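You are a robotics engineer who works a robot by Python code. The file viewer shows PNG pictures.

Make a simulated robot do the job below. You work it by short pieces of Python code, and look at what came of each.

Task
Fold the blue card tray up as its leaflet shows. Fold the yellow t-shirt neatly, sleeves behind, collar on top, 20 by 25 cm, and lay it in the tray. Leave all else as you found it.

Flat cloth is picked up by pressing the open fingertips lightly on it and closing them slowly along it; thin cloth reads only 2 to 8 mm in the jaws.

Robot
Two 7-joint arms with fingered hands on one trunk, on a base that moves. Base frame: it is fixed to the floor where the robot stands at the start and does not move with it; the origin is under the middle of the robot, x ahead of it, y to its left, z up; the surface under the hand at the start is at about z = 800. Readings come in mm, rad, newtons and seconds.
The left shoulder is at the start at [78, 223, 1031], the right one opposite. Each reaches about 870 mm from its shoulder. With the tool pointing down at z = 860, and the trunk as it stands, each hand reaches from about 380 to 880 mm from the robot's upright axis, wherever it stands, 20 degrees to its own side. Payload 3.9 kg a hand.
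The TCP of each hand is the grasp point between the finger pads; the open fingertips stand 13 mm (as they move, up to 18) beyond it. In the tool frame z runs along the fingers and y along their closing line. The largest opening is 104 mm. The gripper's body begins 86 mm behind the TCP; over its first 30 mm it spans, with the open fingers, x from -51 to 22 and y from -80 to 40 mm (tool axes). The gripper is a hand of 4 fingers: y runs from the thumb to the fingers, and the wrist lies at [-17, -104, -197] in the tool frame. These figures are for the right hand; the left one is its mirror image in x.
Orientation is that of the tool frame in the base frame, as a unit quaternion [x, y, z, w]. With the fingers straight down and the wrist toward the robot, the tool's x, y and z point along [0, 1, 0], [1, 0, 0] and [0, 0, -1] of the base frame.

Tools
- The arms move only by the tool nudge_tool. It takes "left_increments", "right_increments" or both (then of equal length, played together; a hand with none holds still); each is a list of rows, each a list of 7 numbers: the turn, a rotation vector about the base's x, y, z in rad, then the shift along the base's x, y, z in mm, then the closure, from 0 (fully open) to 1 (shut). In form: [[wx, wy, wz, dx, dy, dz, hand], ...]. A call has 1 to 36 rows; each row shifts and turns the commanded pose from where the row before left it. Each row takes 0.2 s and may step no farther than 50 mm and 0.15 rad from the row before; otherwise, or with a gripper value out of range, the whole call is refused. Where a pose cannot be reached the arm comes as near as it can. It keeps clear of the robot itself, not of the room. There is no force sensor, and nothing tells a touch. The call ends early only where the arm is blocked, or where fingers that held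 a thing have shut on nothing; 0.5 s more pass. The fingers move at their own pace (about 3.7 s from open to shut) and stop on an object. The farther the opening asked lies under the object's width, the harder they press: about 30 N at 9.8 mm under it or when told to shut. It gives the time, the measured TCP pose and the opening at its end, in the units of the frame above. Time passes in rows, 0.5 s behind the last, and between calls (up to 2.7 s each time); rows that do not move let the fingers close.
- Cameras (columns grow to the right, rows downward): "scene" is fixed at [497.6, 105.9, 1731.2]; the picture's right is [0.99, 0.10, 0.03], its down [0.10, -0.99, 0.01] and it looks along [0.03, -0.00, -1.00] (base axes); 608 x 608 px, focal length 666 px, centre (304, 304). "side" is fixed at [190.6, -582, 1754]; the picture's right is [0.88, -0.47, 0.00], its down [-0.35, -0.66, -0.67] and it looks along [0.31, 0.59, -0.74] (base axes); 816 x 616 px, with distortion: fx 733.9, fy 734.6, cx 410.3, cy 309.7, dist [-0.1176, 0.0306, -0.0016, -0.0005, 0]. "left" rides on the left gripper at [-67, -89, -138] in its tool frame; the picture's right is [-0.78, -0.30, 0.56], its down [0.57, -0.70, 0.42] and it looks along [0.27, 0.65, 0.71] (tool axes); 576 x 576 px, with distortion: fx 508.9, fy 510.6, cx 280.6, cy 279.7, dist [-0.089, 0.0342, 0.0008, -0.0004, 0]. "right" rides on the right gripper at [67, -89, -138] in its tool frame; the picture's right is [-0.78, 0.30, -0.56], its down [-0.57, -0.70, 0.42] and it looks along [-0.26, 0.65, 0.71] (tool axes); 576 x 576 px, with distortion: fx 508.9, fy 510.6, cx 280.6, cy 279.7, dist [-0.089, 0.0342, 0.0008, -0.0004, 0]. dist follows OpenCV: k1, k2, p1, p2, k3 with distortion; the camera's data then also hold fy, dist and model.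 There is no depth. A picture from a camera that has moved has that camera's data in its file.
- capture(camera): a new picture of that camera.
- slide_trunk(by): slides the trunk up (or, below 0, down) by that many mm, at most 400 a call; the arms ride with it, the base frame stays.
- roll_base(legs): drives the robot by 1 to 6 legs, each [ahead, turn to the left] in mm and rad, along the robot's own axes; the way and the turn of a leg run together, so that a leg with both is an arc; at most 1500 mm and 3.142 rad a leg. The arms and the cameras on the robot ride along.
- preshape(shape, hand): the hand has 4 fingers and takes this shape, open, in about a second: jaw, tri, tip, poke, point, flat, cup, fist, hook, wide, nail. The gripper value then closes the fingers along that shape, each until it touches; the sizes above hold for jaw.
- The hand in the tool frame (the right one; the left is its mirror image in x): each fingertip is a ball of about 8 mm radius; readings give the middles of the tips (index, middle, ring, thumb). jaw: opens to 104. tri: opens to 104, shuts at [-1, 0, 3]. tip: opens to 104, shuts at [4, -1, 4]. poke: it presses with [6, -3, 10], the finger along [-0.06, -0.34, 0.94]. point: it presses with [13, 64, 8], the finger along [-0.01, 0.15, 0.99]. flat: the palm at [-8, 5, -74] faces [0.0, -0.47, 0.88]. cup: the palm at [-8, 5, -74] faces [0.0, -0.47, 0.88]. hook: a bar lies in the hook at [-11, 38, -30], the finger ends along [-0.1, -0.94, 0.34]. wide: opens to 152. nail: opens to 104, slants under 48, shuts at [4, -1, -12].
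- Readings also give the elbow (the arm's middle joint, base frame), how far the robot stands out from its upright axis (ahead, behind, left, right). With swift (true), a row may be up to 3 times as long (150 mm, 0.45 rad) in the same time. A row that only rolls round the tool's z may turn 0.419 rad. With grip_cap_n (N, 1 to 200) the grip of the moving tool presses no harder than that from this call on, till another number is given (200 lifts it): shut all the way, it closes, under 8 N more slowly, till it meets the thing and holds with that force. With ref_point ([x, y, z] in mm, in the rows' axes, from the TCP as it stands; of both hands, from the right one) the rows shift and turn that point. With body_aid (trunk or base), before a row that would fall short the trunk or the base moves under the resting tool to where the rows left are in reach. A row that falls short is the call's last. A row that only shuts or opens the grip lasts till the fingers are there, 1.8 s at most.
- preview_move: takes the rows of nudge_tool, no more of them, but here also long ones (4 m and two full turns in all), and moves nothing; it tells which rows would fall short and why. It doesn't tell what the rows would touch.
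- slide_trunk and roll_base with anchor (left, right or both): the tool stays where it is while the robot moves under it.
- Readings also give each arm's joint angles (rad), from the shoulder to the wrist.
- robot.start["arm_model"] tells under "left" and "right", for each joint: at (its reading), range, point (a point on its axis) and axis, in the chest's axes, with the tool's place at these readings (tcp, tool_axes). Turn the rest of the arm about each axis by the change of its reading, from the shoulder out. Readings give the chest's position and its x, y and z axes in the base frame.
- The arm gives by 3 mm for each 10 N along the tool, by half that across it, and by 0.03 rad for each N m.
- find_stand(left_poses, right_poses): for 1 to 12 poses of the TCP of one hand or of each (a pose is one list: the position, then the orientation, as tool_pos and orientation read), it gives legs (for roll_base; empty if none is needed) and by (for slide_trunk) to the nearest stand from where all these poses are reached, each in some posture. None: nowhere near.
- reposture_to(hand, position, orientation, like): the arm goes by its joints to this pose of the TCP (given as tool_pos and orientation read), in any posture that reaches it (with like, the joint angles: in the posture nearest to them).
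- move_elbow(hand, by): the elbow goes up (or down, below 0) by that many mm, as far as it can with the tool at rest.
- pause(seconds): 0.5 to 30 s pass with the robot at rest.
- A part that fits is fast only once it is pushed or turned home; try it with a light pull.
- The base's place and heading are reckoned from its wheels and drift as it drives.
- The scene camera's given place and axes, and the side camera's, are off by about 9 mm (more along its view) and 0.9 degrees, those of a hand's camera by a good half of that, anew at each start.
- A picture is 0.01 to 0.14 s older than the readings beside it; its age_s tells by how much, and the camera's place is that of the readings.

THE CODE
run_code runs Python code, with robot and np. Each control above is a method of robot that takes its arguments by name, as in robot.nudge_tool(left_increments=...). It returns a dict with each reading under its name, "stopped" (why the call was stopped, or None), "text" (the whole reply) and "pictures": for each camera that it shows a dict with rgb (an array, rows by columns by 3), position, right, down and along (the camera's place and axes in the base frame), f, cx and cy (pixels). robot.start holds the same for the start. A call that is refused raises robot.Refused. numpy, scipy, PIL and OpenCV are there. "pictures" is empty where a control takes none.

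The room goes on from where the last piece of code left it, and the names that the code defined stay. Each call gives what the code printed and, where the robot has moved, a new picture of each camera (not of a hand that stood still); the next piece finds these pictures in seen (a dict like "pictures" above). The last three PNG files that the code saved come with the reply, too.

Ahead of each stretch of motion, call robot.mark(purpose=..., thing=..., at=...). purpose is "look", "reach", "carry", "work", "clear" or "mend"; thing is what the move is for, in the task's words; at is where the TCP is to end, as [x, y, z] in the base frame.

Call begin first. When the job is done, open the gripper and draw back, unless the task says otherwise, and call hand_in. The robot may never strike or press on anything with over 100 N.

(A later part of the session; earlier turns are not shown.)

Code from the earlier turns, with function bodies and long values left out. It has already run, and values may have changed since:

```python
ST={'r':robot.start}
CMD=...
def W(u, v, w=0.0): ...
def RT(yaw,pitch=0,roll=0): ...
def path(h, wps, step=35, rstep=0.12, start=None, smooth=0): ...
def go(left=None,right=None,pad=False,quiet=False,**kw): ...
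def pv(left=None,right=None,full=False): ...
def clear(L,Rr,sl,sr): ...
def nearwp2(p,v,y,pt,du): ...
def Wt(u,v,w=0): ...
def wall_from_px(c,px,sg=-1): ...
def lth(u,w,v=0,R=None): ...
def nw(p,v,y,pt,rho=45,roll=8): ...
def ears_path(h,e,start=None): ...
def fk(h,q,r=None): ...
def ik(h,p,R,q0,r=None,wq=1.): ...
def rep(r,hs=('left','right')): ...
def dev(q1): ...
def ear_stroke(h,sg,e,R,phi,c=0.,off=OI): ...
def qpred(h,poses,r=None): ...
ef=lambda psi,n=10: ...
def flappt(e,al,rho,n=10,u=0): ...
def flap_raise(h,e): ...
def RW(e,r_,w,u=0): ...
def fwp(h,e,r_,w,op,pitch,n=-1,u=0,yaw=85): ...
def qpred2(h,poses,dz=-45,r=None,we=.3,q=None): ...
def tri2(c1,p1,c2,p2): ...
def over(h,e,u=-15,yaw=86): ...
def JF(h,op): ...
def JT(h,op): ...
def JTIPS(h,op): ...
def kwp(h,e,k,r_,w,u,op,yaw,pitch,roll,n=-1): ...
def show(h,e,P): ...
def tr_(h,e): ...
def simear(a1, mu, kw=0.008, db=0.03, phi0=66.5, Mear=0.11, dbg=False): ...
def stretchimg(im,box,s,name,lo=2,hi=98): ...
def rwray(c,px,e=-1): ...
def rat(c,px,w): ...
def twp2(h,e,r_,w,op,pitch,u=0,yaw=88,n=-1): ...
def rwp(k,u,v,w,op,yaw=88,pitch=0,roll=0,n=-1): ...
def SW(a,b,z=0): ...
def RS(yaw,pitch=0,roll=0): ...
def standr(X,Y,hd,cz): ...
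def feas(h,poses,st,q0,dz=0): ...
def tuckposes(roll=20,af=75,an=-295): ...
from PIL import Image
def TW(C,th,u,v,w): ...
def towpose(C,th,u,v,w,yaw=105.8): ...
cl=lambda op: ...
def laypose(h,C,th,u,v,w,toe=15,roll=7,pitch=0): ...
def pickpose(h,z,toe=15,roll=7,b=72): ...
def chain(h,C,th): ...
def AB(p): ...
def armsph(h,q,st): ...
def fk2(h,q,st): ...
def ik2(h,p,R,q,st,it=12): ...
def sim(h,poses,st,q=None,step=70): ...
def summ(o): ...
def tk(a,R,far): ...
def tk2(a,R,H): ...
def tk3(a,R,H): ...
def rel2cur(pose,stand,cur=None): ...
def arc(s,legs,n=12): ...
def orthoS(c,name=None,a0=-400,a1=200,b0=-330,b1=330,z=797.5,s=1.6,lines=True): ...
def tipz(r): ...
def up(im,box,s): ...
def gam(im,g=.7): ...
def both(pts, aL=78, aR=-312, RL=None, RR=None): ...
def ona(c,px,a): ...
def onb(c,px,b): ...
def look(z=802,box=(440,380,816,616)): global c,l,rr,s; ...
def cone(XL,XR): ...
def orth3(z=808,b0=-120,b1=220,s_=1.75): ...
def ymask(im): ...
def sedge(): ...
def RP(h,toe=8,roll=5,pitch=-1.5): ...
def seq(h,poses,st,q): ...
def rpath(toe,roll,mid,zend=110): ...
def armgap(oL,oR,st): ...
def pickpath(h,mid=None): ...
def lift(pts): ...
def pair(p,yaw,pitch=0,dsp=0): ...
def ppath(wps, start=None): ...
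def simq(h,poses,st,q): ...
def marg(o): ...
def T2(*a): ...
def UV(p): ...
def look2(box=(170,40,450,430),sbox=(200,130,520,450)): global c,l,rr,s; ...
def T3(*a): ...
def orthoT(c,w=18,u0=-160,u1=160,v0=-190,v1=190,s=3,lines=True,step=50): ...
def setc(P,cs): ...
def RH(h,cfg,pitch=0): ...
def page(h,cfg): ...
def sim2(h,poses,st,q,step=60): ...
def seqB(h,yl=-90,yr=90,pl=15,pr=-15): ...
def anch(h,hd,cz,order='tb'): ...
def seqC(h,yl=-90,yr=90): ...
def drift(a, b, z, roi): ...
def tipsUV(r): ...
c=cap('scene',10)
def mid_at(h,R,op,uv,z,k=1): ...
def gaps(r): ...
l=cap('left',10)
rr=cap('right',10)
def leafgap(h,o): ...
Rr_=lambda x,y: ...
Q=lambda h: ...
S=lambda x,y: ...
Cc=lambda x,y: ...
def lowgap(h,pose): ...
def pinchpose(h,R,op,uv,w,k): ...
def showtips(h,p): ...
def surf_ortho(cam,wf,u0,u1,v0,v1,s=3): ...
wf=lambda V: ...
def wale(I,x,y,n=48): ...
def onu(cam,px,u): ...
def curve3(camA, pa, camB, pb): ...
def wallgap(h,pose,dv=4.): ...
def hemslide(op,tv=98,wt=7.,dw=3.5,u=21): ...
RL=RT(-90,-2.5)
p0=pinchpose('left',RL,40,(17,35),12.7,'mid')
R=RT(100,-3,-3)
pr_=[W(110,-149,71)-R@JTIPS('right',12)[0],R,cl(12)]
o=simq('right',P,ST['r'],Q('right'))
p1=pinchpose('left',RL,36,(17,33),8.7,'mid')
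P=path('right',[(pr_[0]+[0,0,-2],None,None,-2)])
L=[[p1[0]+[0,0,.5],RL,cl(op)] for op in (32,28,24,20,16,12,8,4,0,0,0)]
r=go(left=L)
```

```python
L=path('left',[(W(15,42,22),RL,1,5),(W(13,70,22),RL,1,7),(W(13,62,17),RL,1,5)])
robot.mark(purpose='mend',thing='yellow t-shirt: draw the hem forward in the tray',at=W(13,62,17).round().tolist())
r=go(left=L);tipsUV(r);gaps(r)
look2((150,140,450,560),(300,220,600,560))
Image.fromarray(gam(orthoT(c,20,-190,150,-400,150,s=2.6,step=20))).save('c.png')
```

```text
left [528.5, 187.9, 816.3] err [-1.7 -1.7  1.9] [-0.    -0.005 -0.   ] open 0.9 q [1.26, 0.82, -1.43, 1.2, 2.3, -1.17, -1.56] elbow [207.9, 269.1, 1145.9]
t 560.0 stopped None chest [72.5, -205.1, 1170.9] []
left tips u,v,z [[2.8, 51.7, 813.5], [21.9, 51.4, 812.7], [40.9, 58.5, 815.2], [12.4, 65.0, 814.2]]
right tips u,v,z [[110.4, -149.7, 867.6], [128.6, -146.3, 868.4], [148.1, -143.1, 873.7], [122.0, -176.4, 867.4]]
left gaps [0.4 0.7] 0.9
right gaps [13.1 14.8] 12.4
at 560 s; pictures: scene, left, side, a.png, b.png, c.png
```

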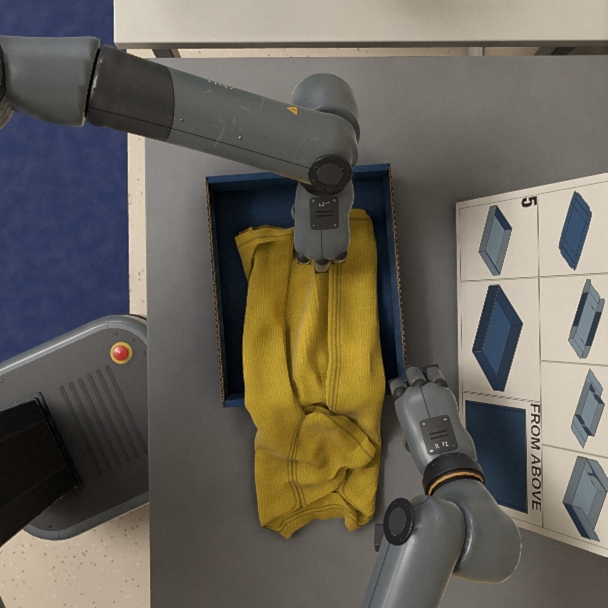

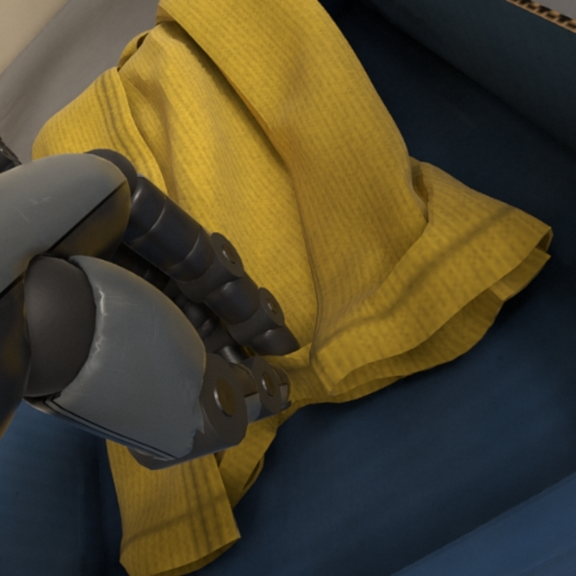

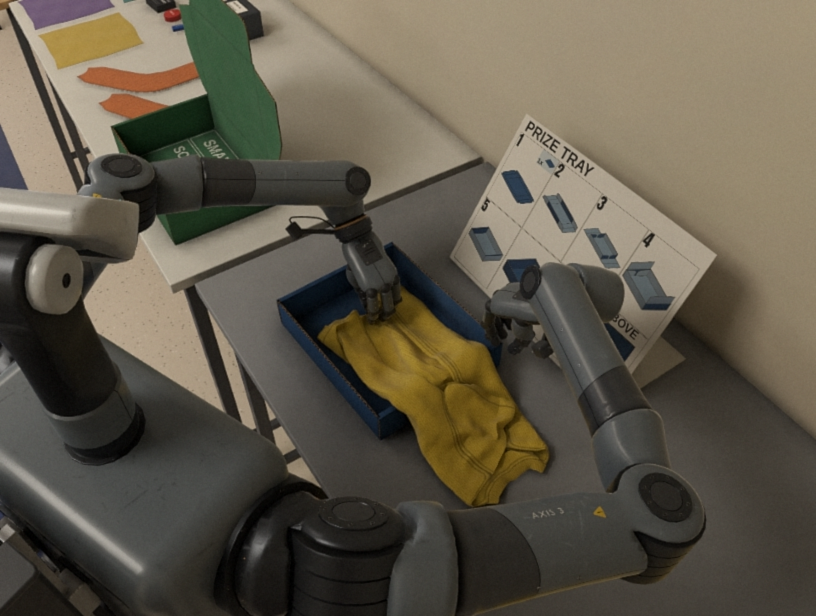

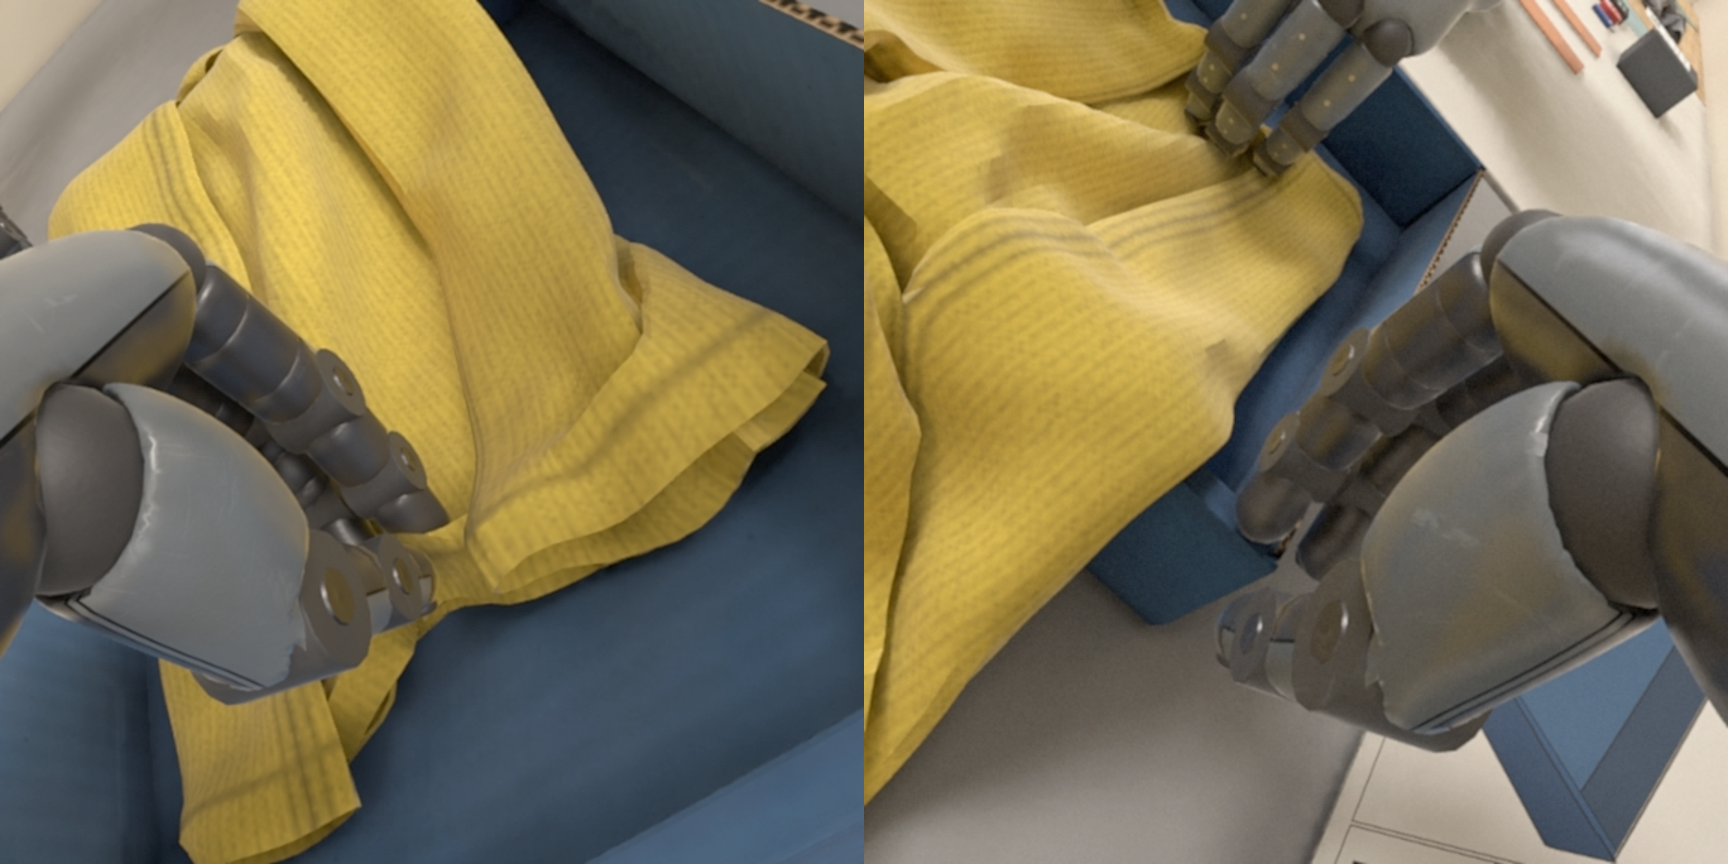

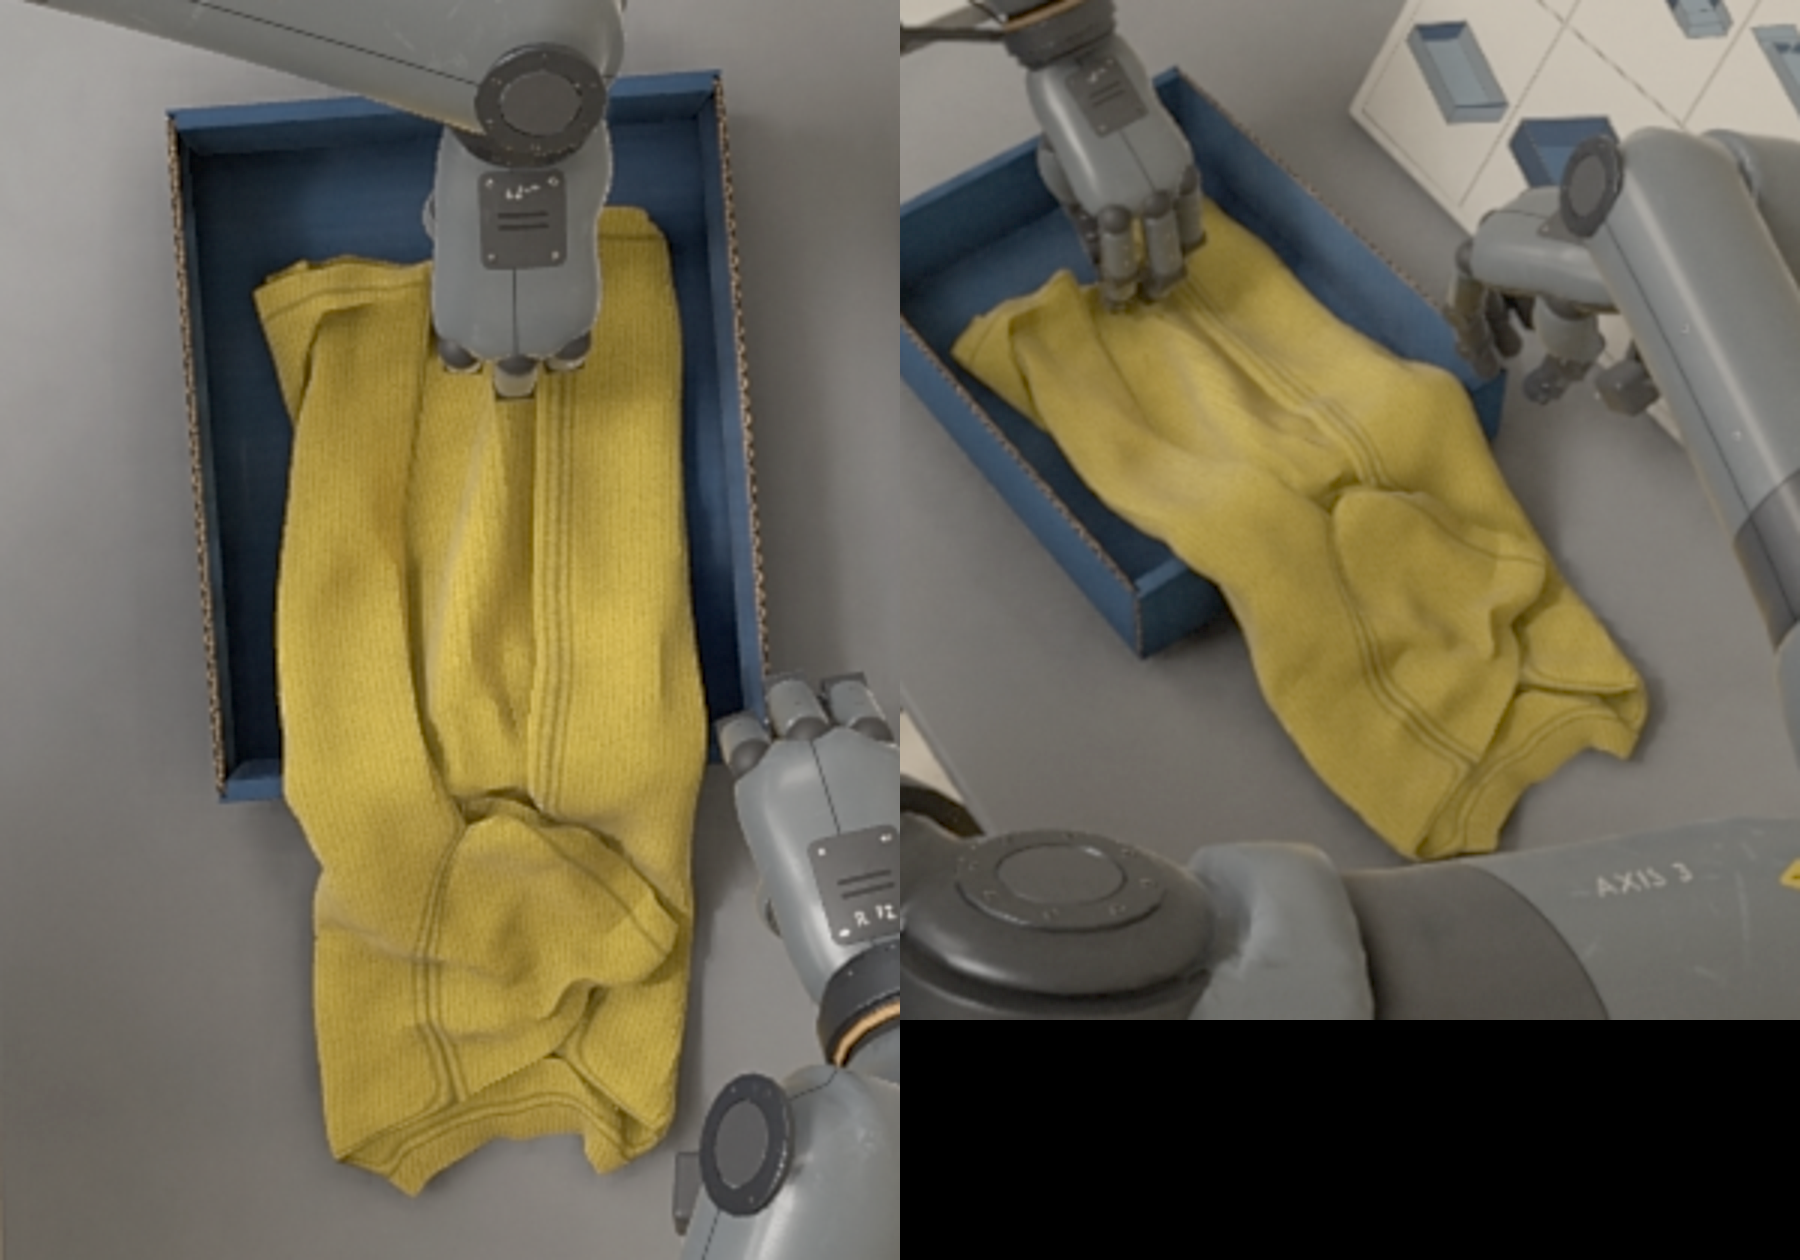

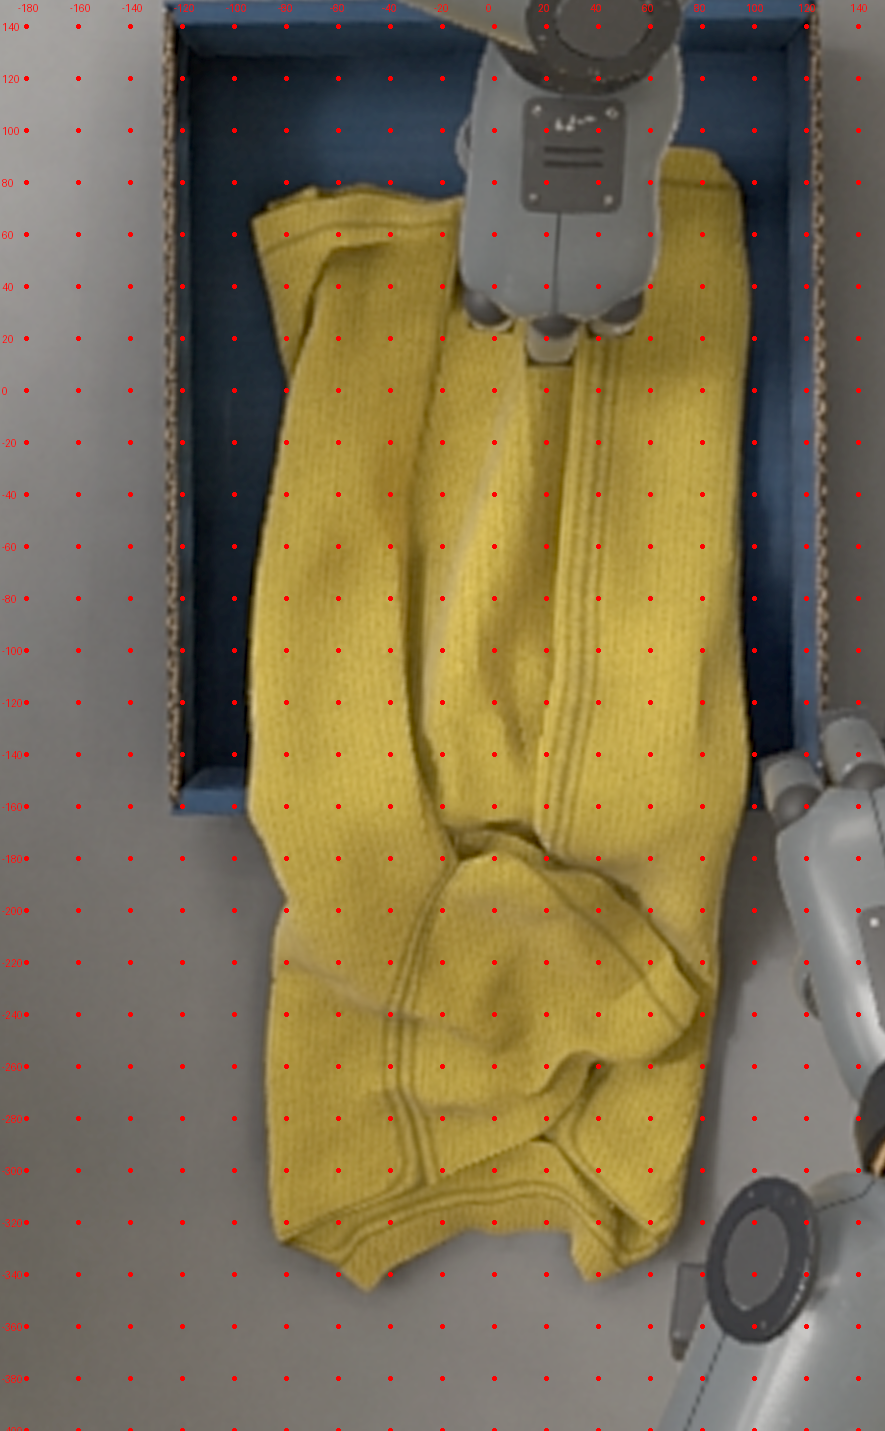

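```python
RLp=RT(-90,4);RRp=RT(92,-8)
e=CMD['left'][0]
L=[[e+W(0,(op-3)*.3,(op-3)*.15)-W(0,0,0),RL,cl(op)] for op in (8,13,18,23)]
hl=pinchpose('left',RLp,44,(-64,-308),45,'mid');hr=pinchpose('right',RRp,44,(56,-310),45,'mid')
L+=path('left',[(W(10,62,55),RL,cl(30),18),(W(-15,-60,125),RT(-90,0),cl(44),45),(W(-50,-220,125),RT(-90,2),cl(44),45),(hl[0]+[0,0,25],RLp,cl(44),35),(hl[0],RLp,cl(44),15)],start=L[-1],smooth=2)
P=[[CMD['right'][0],CMD['right'][1],CMD['right'][2]]]*2
P=P+path('right',[(CMD['right'][0]+W(0,-12,28)-W(0,0,0),None,cl(20),14),(W(90,-270,100),RT(95,-8),cl(44),25),(hr[0]+[0,0,20],RRp,cl(44),20),(hr[0],RRp,cl(44),12)],smooth=2)
n=max(len(L),len(P));P=P+[P[-1]]*(n-len(P));print(n)
oL=simq('left',L,ST['r'],Q('left'));oR=simq('right',P,ST['r'],Q('right'))
print(oL[[0,-1]].round(2),oL[:,7].max(),oR[[0,-1]].round(2),oR[:,7].max());print(armgap(oL,oR,ST['r']),clear(L,P,'jaw','jaw'),min(leafgap('right',oR)))
pv(left=L,right=P);
```

```text
19
[[ 1.26  0.8  -1.43  1.17  2.3  -1.19 -1.57  0.  ]
 [ 1.7   0.36 -1.74  1.75  1.9  -0.54 -0.44  0.  ]] 0.0019545204092843425 [[ 0.99  0.98 -1.03  1.61  1.76 -0.93 -0.76  0.  ]
 [ 0.6   1.47 -0.88  1.99  2.04 -0.71 -0.93  0.  ]] 0.0009649268182164211
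[139, 140, 146, 154, 156, 156, 151, 141, 129, 115, 95, 73, 53, 42, 42, 43, 45, 43, 43] [147, 148, 155, 164, 163, 161, 154, 143, 131, 116, 97, 76, 57, 45, 42, 43, 45, 43, 43] 78
every row is in reach
left fingertips at the last pose, as now bent (base frame): [[493.0, -199.0, 843.0], [512.0, -196.0, 843.0], [530.0, -187.0, 846.0], [501.0, -185.0, 847.0]]
right fingertips at the last pose, as now bent (base frame): [[611.0, -163.0, 841.0], [629.0, -160.0, 841.0], [649.0, -158.0, 845.0], [623.0, -191.0, 838.0]]
at 560 s; pictures: scene, side
```

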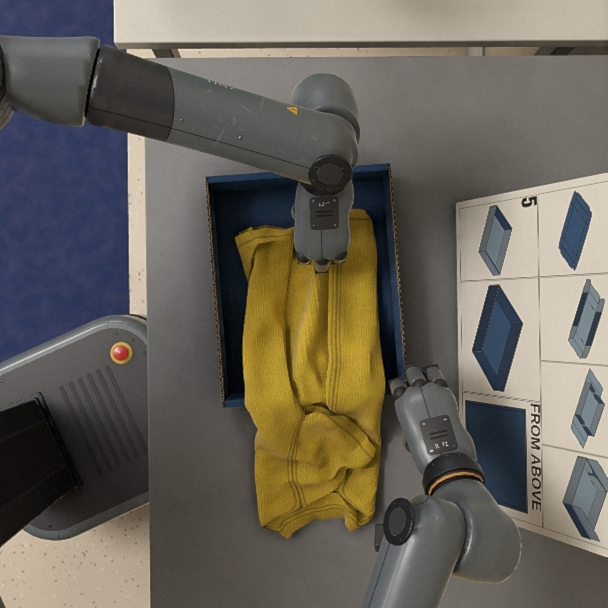

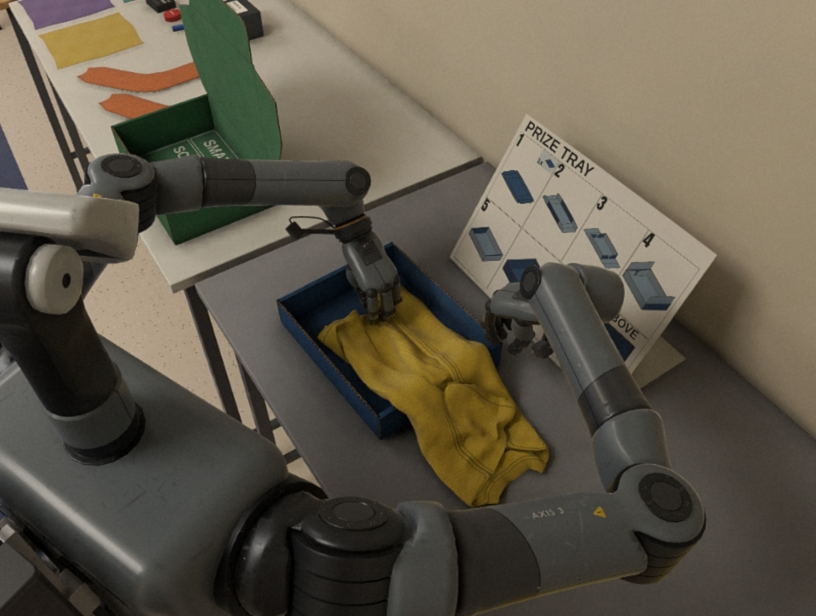

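```python
print(oL[:,5].round(2),oR[:,5].round(2))
assert oL[:,5].max()<-.3 and oR[:,5].max()<-.3
robot.mark(purpose='mend',thing='yellow t-shirt: reach both shoulders',at=hl[0].round().tolist())
r=go(left=L,right=P);tipsUV(r)
look2((150,140,450,600),(300,220,620,580))
A=orthoT(l,10,-120,110,-370,-230,s=5,step=10);B=orthoT(rr,10,-120,110,-370,-230,s=5,step=10)
Image.fromarray(gam(np.vstack([A,B]))).save('c.png')
```

```text
[-1.19 -1.19 -1.2  -1.2  -1.2  -1.18 -1.14 -1.09 -1.04 -0.99 -0.93 -0.86 -0.79 -0.73 -0.68 -0.63 -0.59 -0.56 -0.54] [-0.93 -0.93 -0.94 -0.95 -0.96 -0.95 -0.93 -0.91 -0.89 -0.87 -0.84 -0.8  -0.76 -0.73 -0.72 -0.71 -0.71 -0.71 -0.71]
left [500.6, -189.3, 847.5] err [-0.9 -1.9  1.5] [-0.001 -0.003  0.004] open 42.5 q [1.71, 0.35, -1.76, 1.76, 1.9, -0.52, -0.42] elbow [315.0, 144.1, 1225.0]
right [621.0, -176.6, 842.6] err [ 0.2 -2.3 -3.3] [-0.001 -0.004  0.001] open 42.1 q [0.6, 1.48, -0.89, 1.99, 2.04, -0.7, -0.95] elbow [460.1, -561.0, 1157.1]
t 564.3 stopped None chest [73.2, -204.8, 1172.6] []
left tips u,v,z [[-74.8, -339.4, 841.4], [-54.1, -340.2, 841.7], [-33.7, -339.6, 845.5], [-65.4, -279.6, 846.9]]
right tips u,v,z [[45.4, -283.0, 842.7], [64.8, -281.9, 842.7], [86.0, -281.4, 845.7], [56.1, -342.9, 835.1]]
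at 564 s; pictures: scene, right, left, side, a.png, b.png, c.png
```

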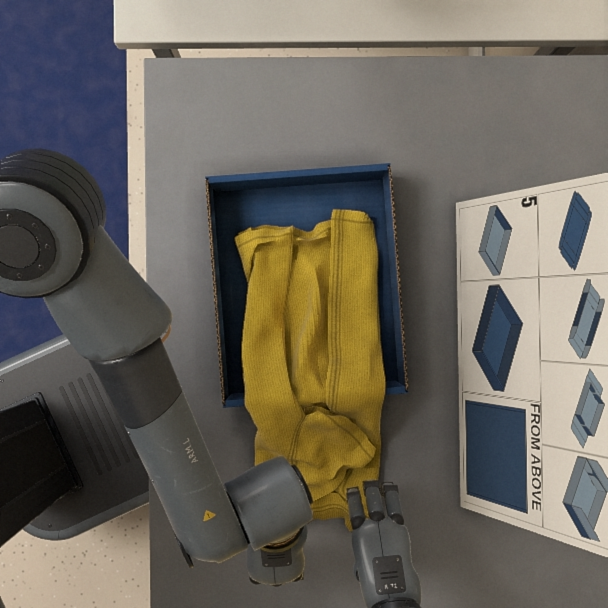

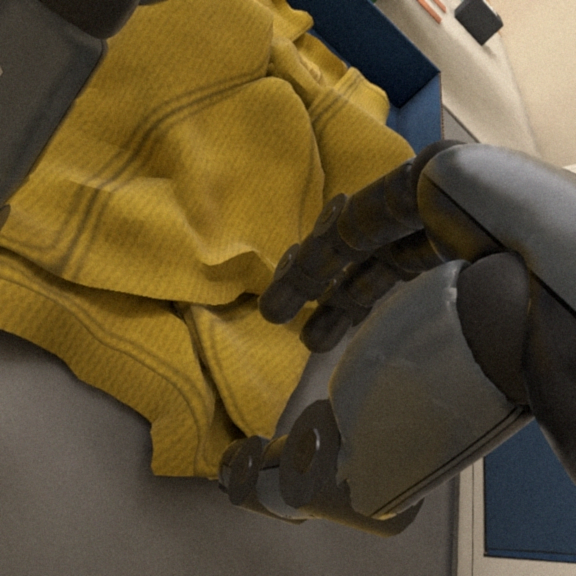

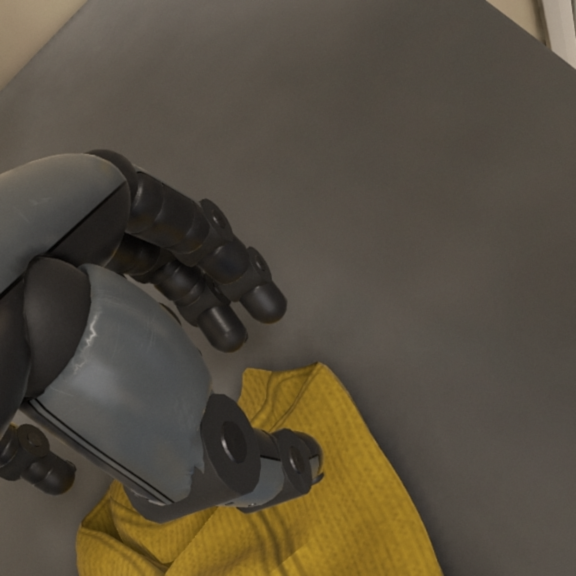

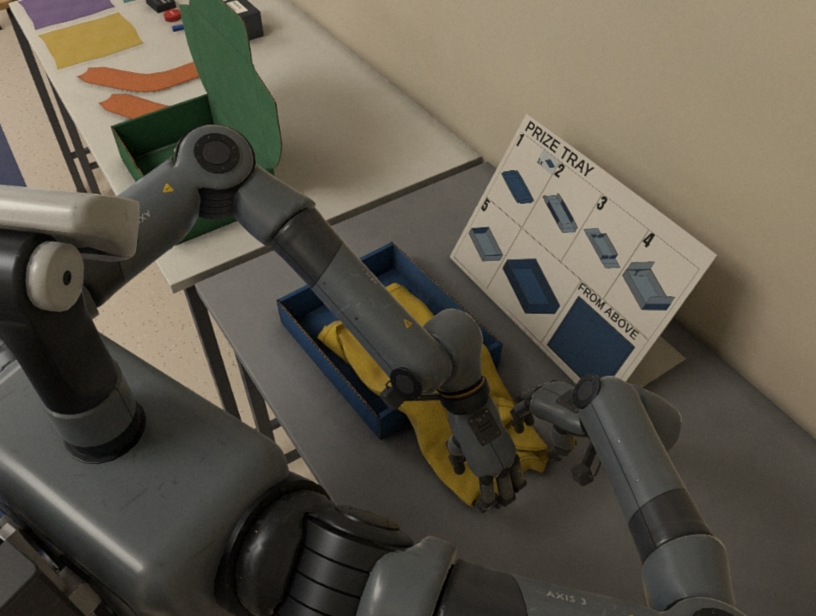

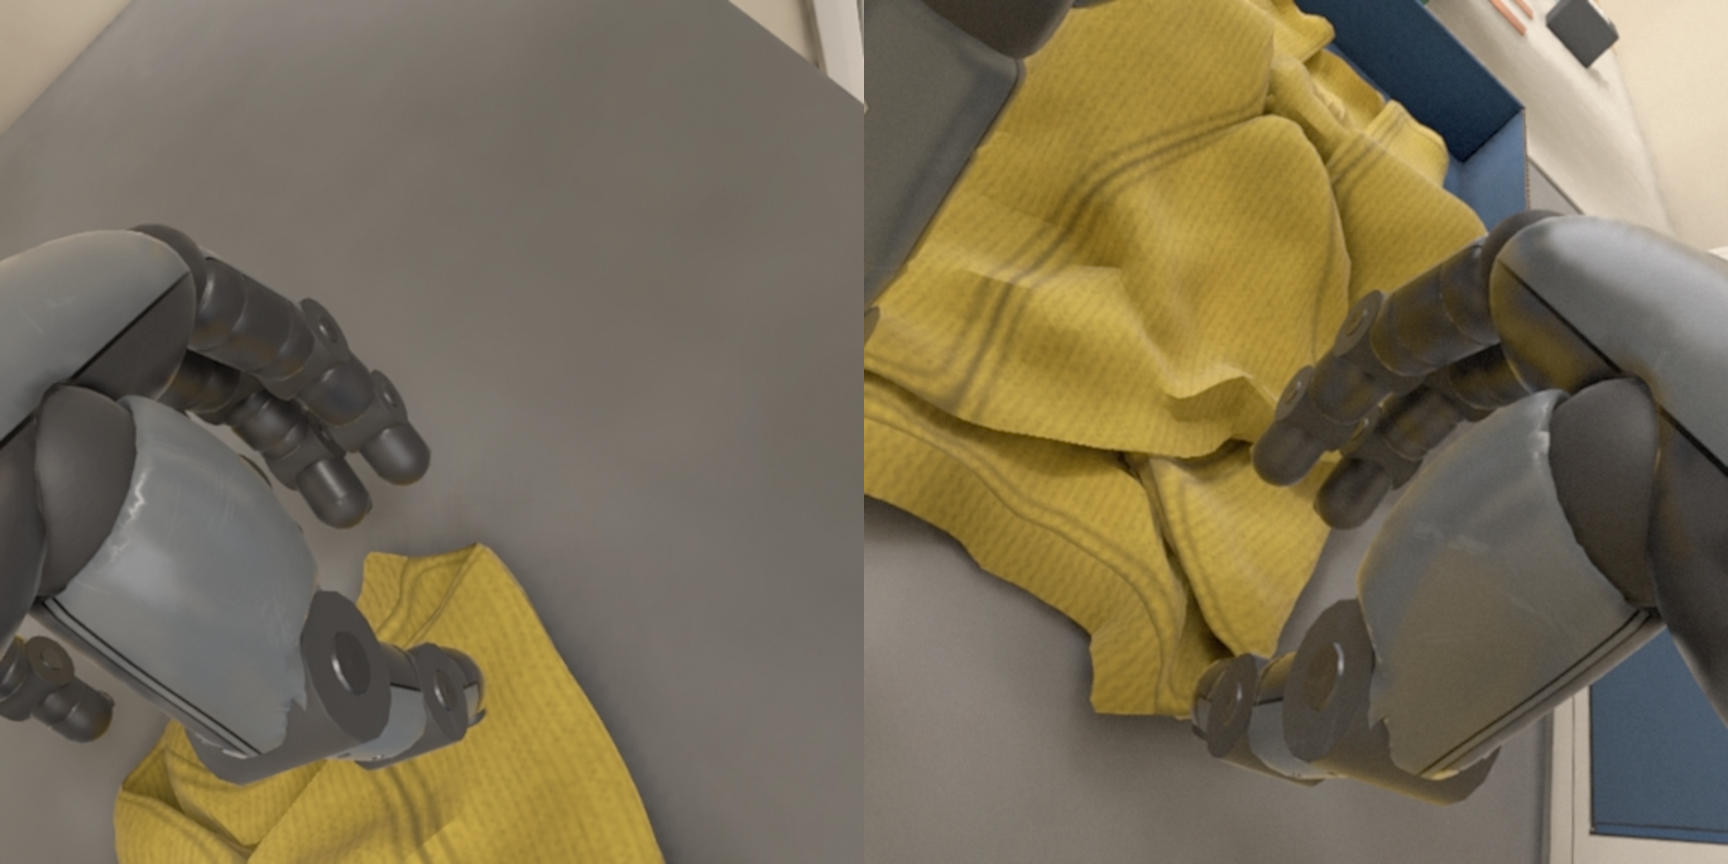

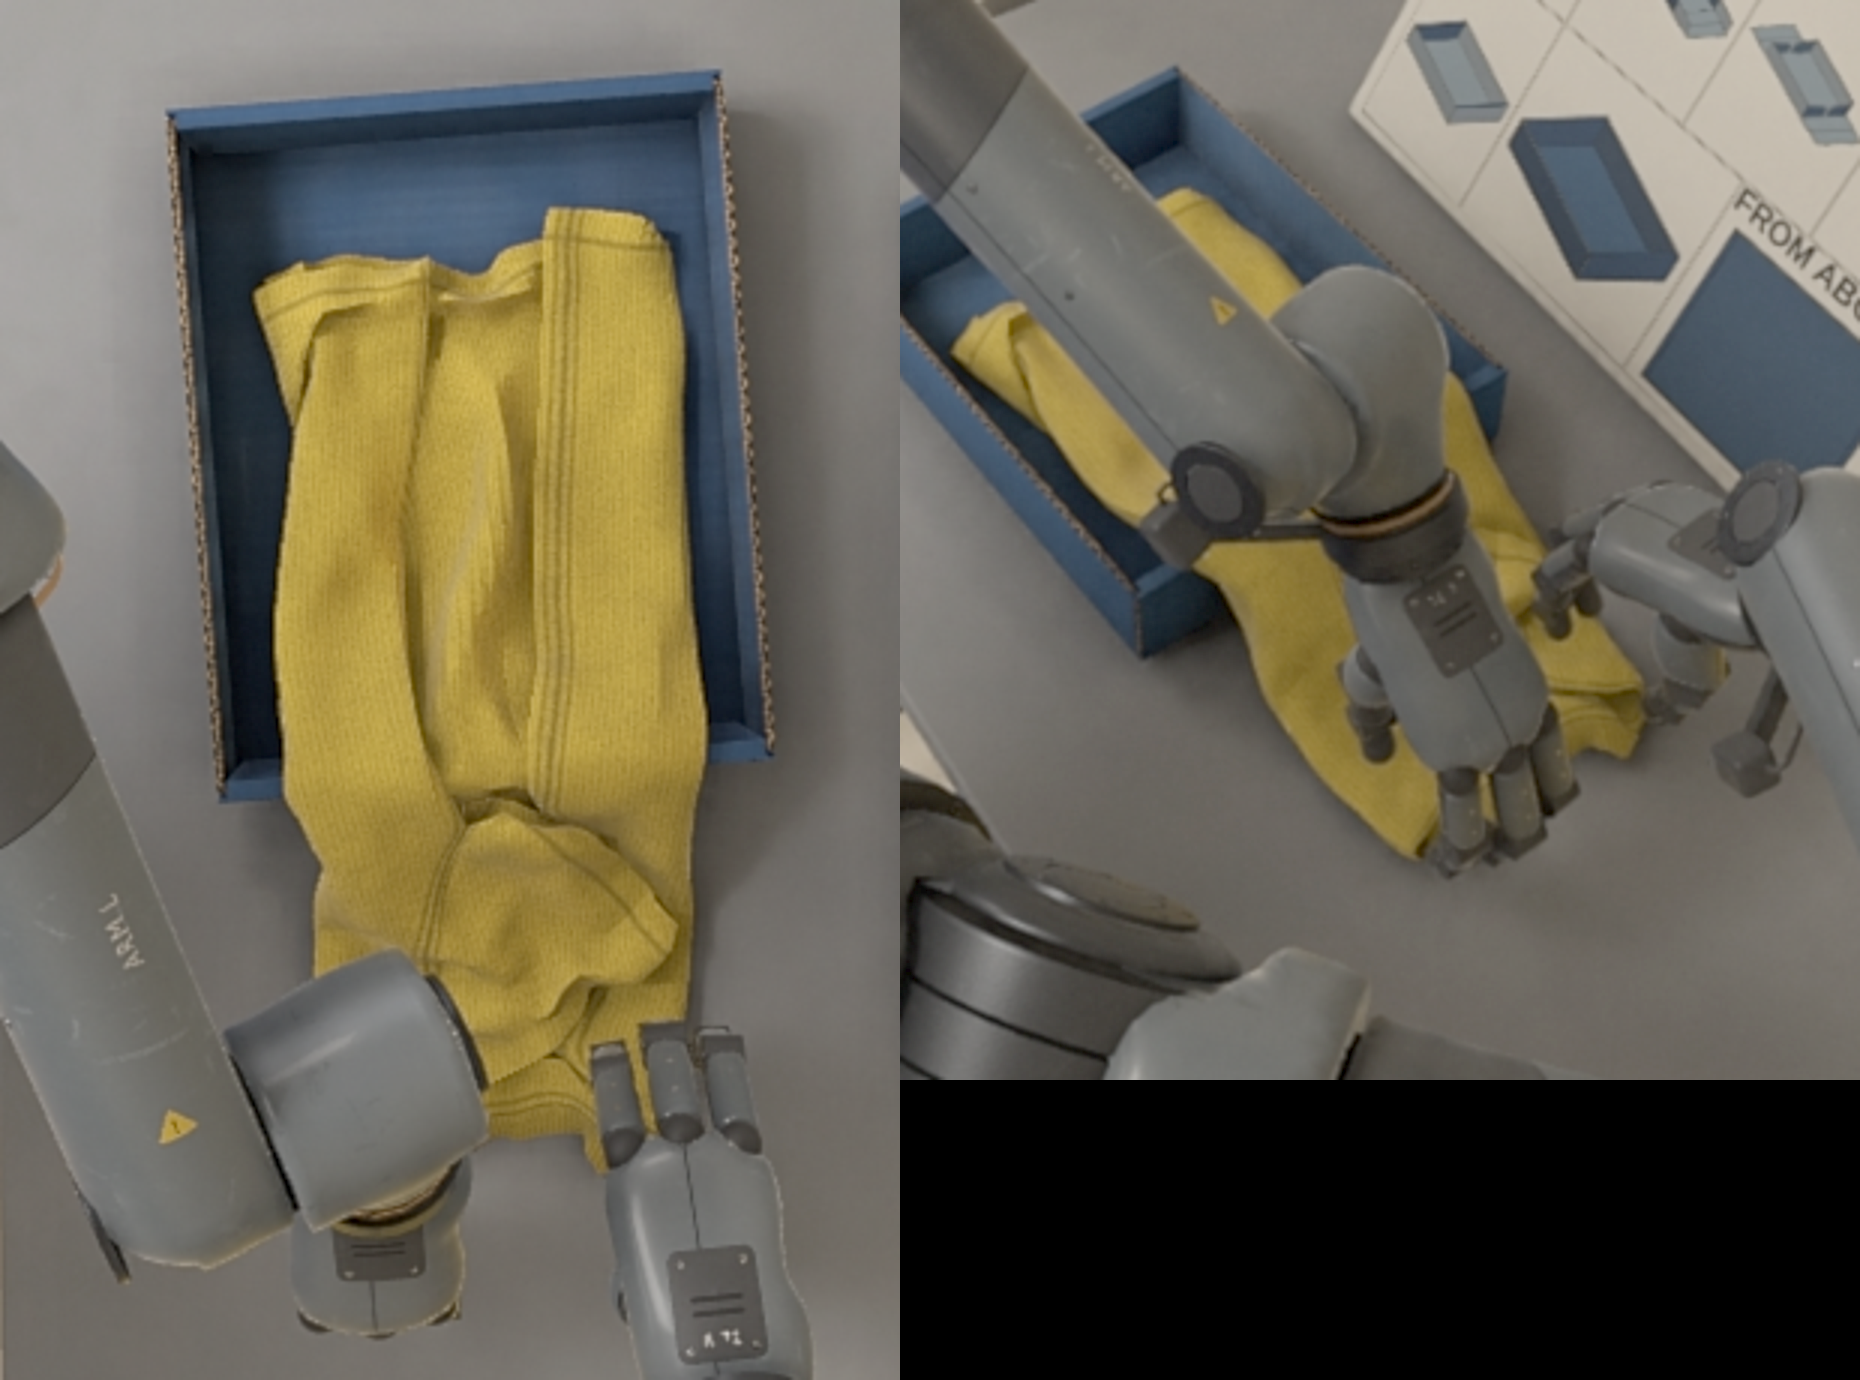

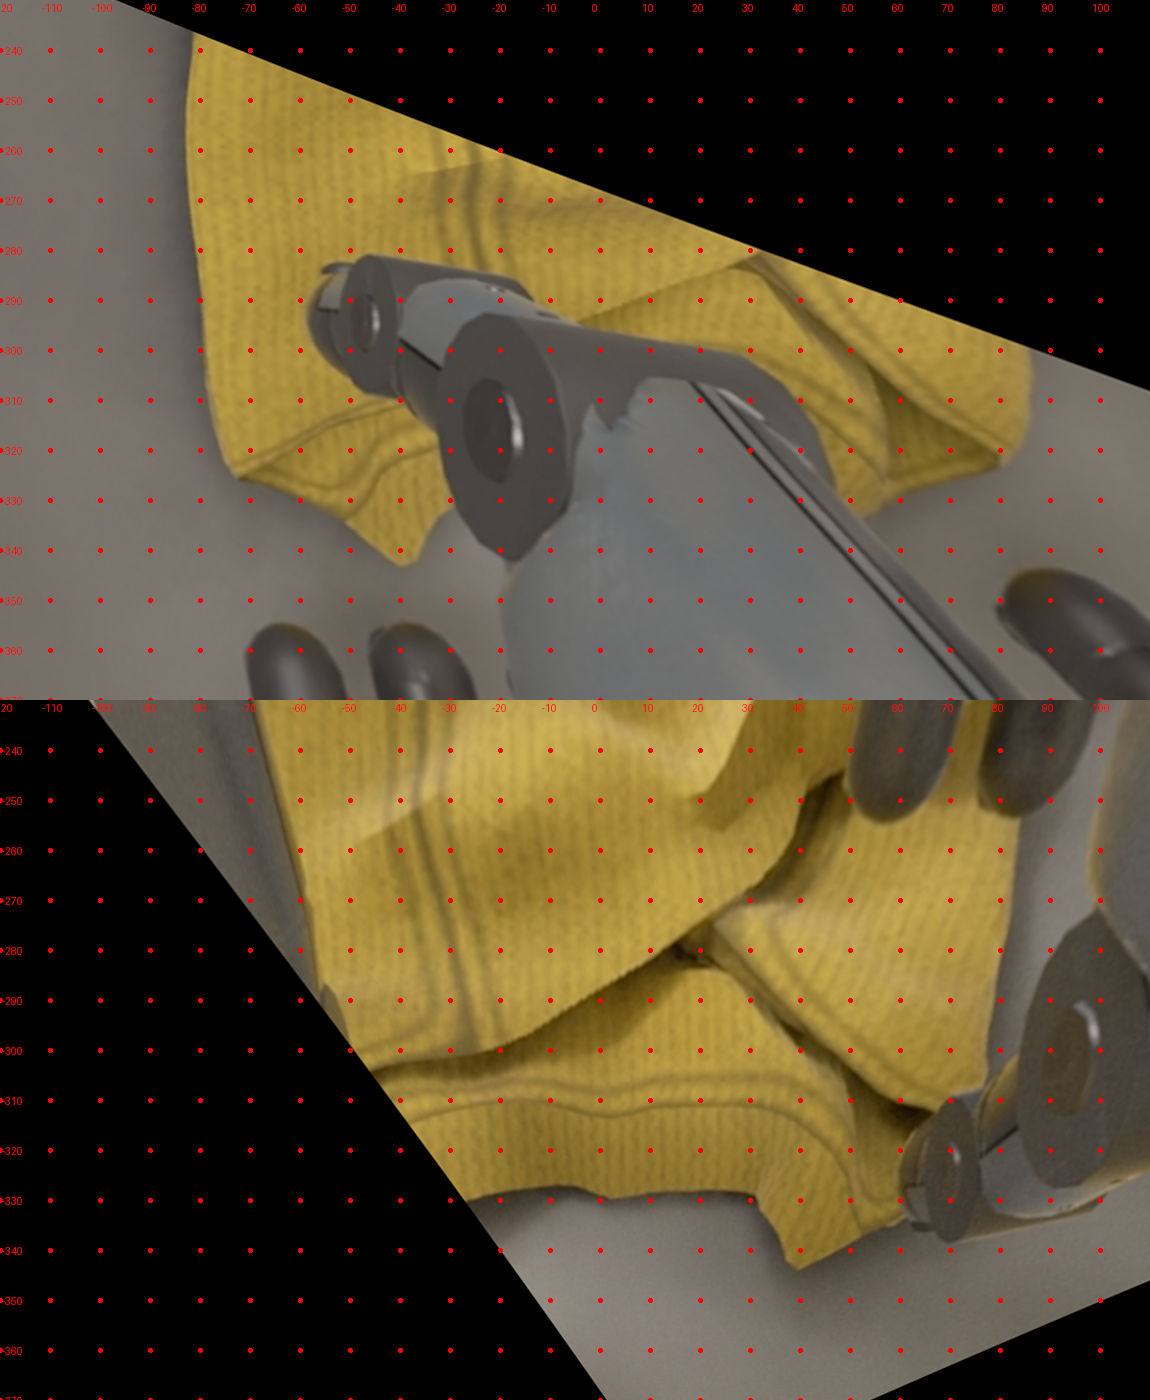

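```python
RLp=RT(-90,2);RRp=RT(92,-6.5)
pl=pinchpose('left',RLp,43,(-57,-306),6.6,'mid');pr_=pinchpose('right',RRp,46,(58,-305),10.7,'mid')
showtips('left',pl);showtips('right',pr_);print(clear([pl],[pr_],'jaw','jaw'))
L=path('left',[(pl[0]+[0,0,14],RLp,pl[2],-2),(pl[0],RLp,pl[2],-3)]);P=path('right',[(pr_[0]+[0,0,14],RRp,pr_[2],-2),(pr_[0],RRp,pr_[2],-3)])
robot.mark(purpose='mend',thing='yellow t-shirt: pinch both shoulders',at=pl[0].round().tolist())
r=go(left=L,right=P);tipsUV(r)
look2((150,140,450,600),(300,220,620,580))
```

```text
[[-66.4, -334.3, 3.8], [-46.8, -334.8, 5.2], [-24.4, -337.3, 8.9], [-57.4, -277.4, 8.7]]
[[47.6, -275.5, 12.3], [67.1, -274.4, 13.7], [89.5, -271.8, 17.8], [58.6, -335.1, 8.4]]
[38]
left [506.1, -186.7, 811.0] err [-2.1 -2.3  3.4] [ 0.007 -0.004  0.002] open 43.4 q [1.61, 0.31, -1.77, 1.68, 1.87, -0.5, -0.5] elbow [317.1, 143.9, 1191.0]
right [622.5, -170.6, 814.1] err [ 0.4 -1.6  2.4] [-0.005 -0.004  0.001] open 45.5 q [0.6, 1.4, -0.94, 1.94, 1.94, -0.69, -0.91] elbow [468.1, -550.1, 1137.9]
t 565.7 stopped None chest [71.0, -205.2, 1172.6] []
left tips u,v,z [[-68.6, -336.7, 805.7], [-48.4, -338.5, 806.0], [-28.0, -337.8, 809.9], [-60.1, -277.1, 809.5]]
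right tips u,v,z [[46.7, -277.3, 814.3], [68.1, -275.0, 813.5], [88.2, -275.6, 816.3], [59.1, -338.8, 807.5]]
at 566 s; pictures: scene, right, left, side, a.png, b.png
```

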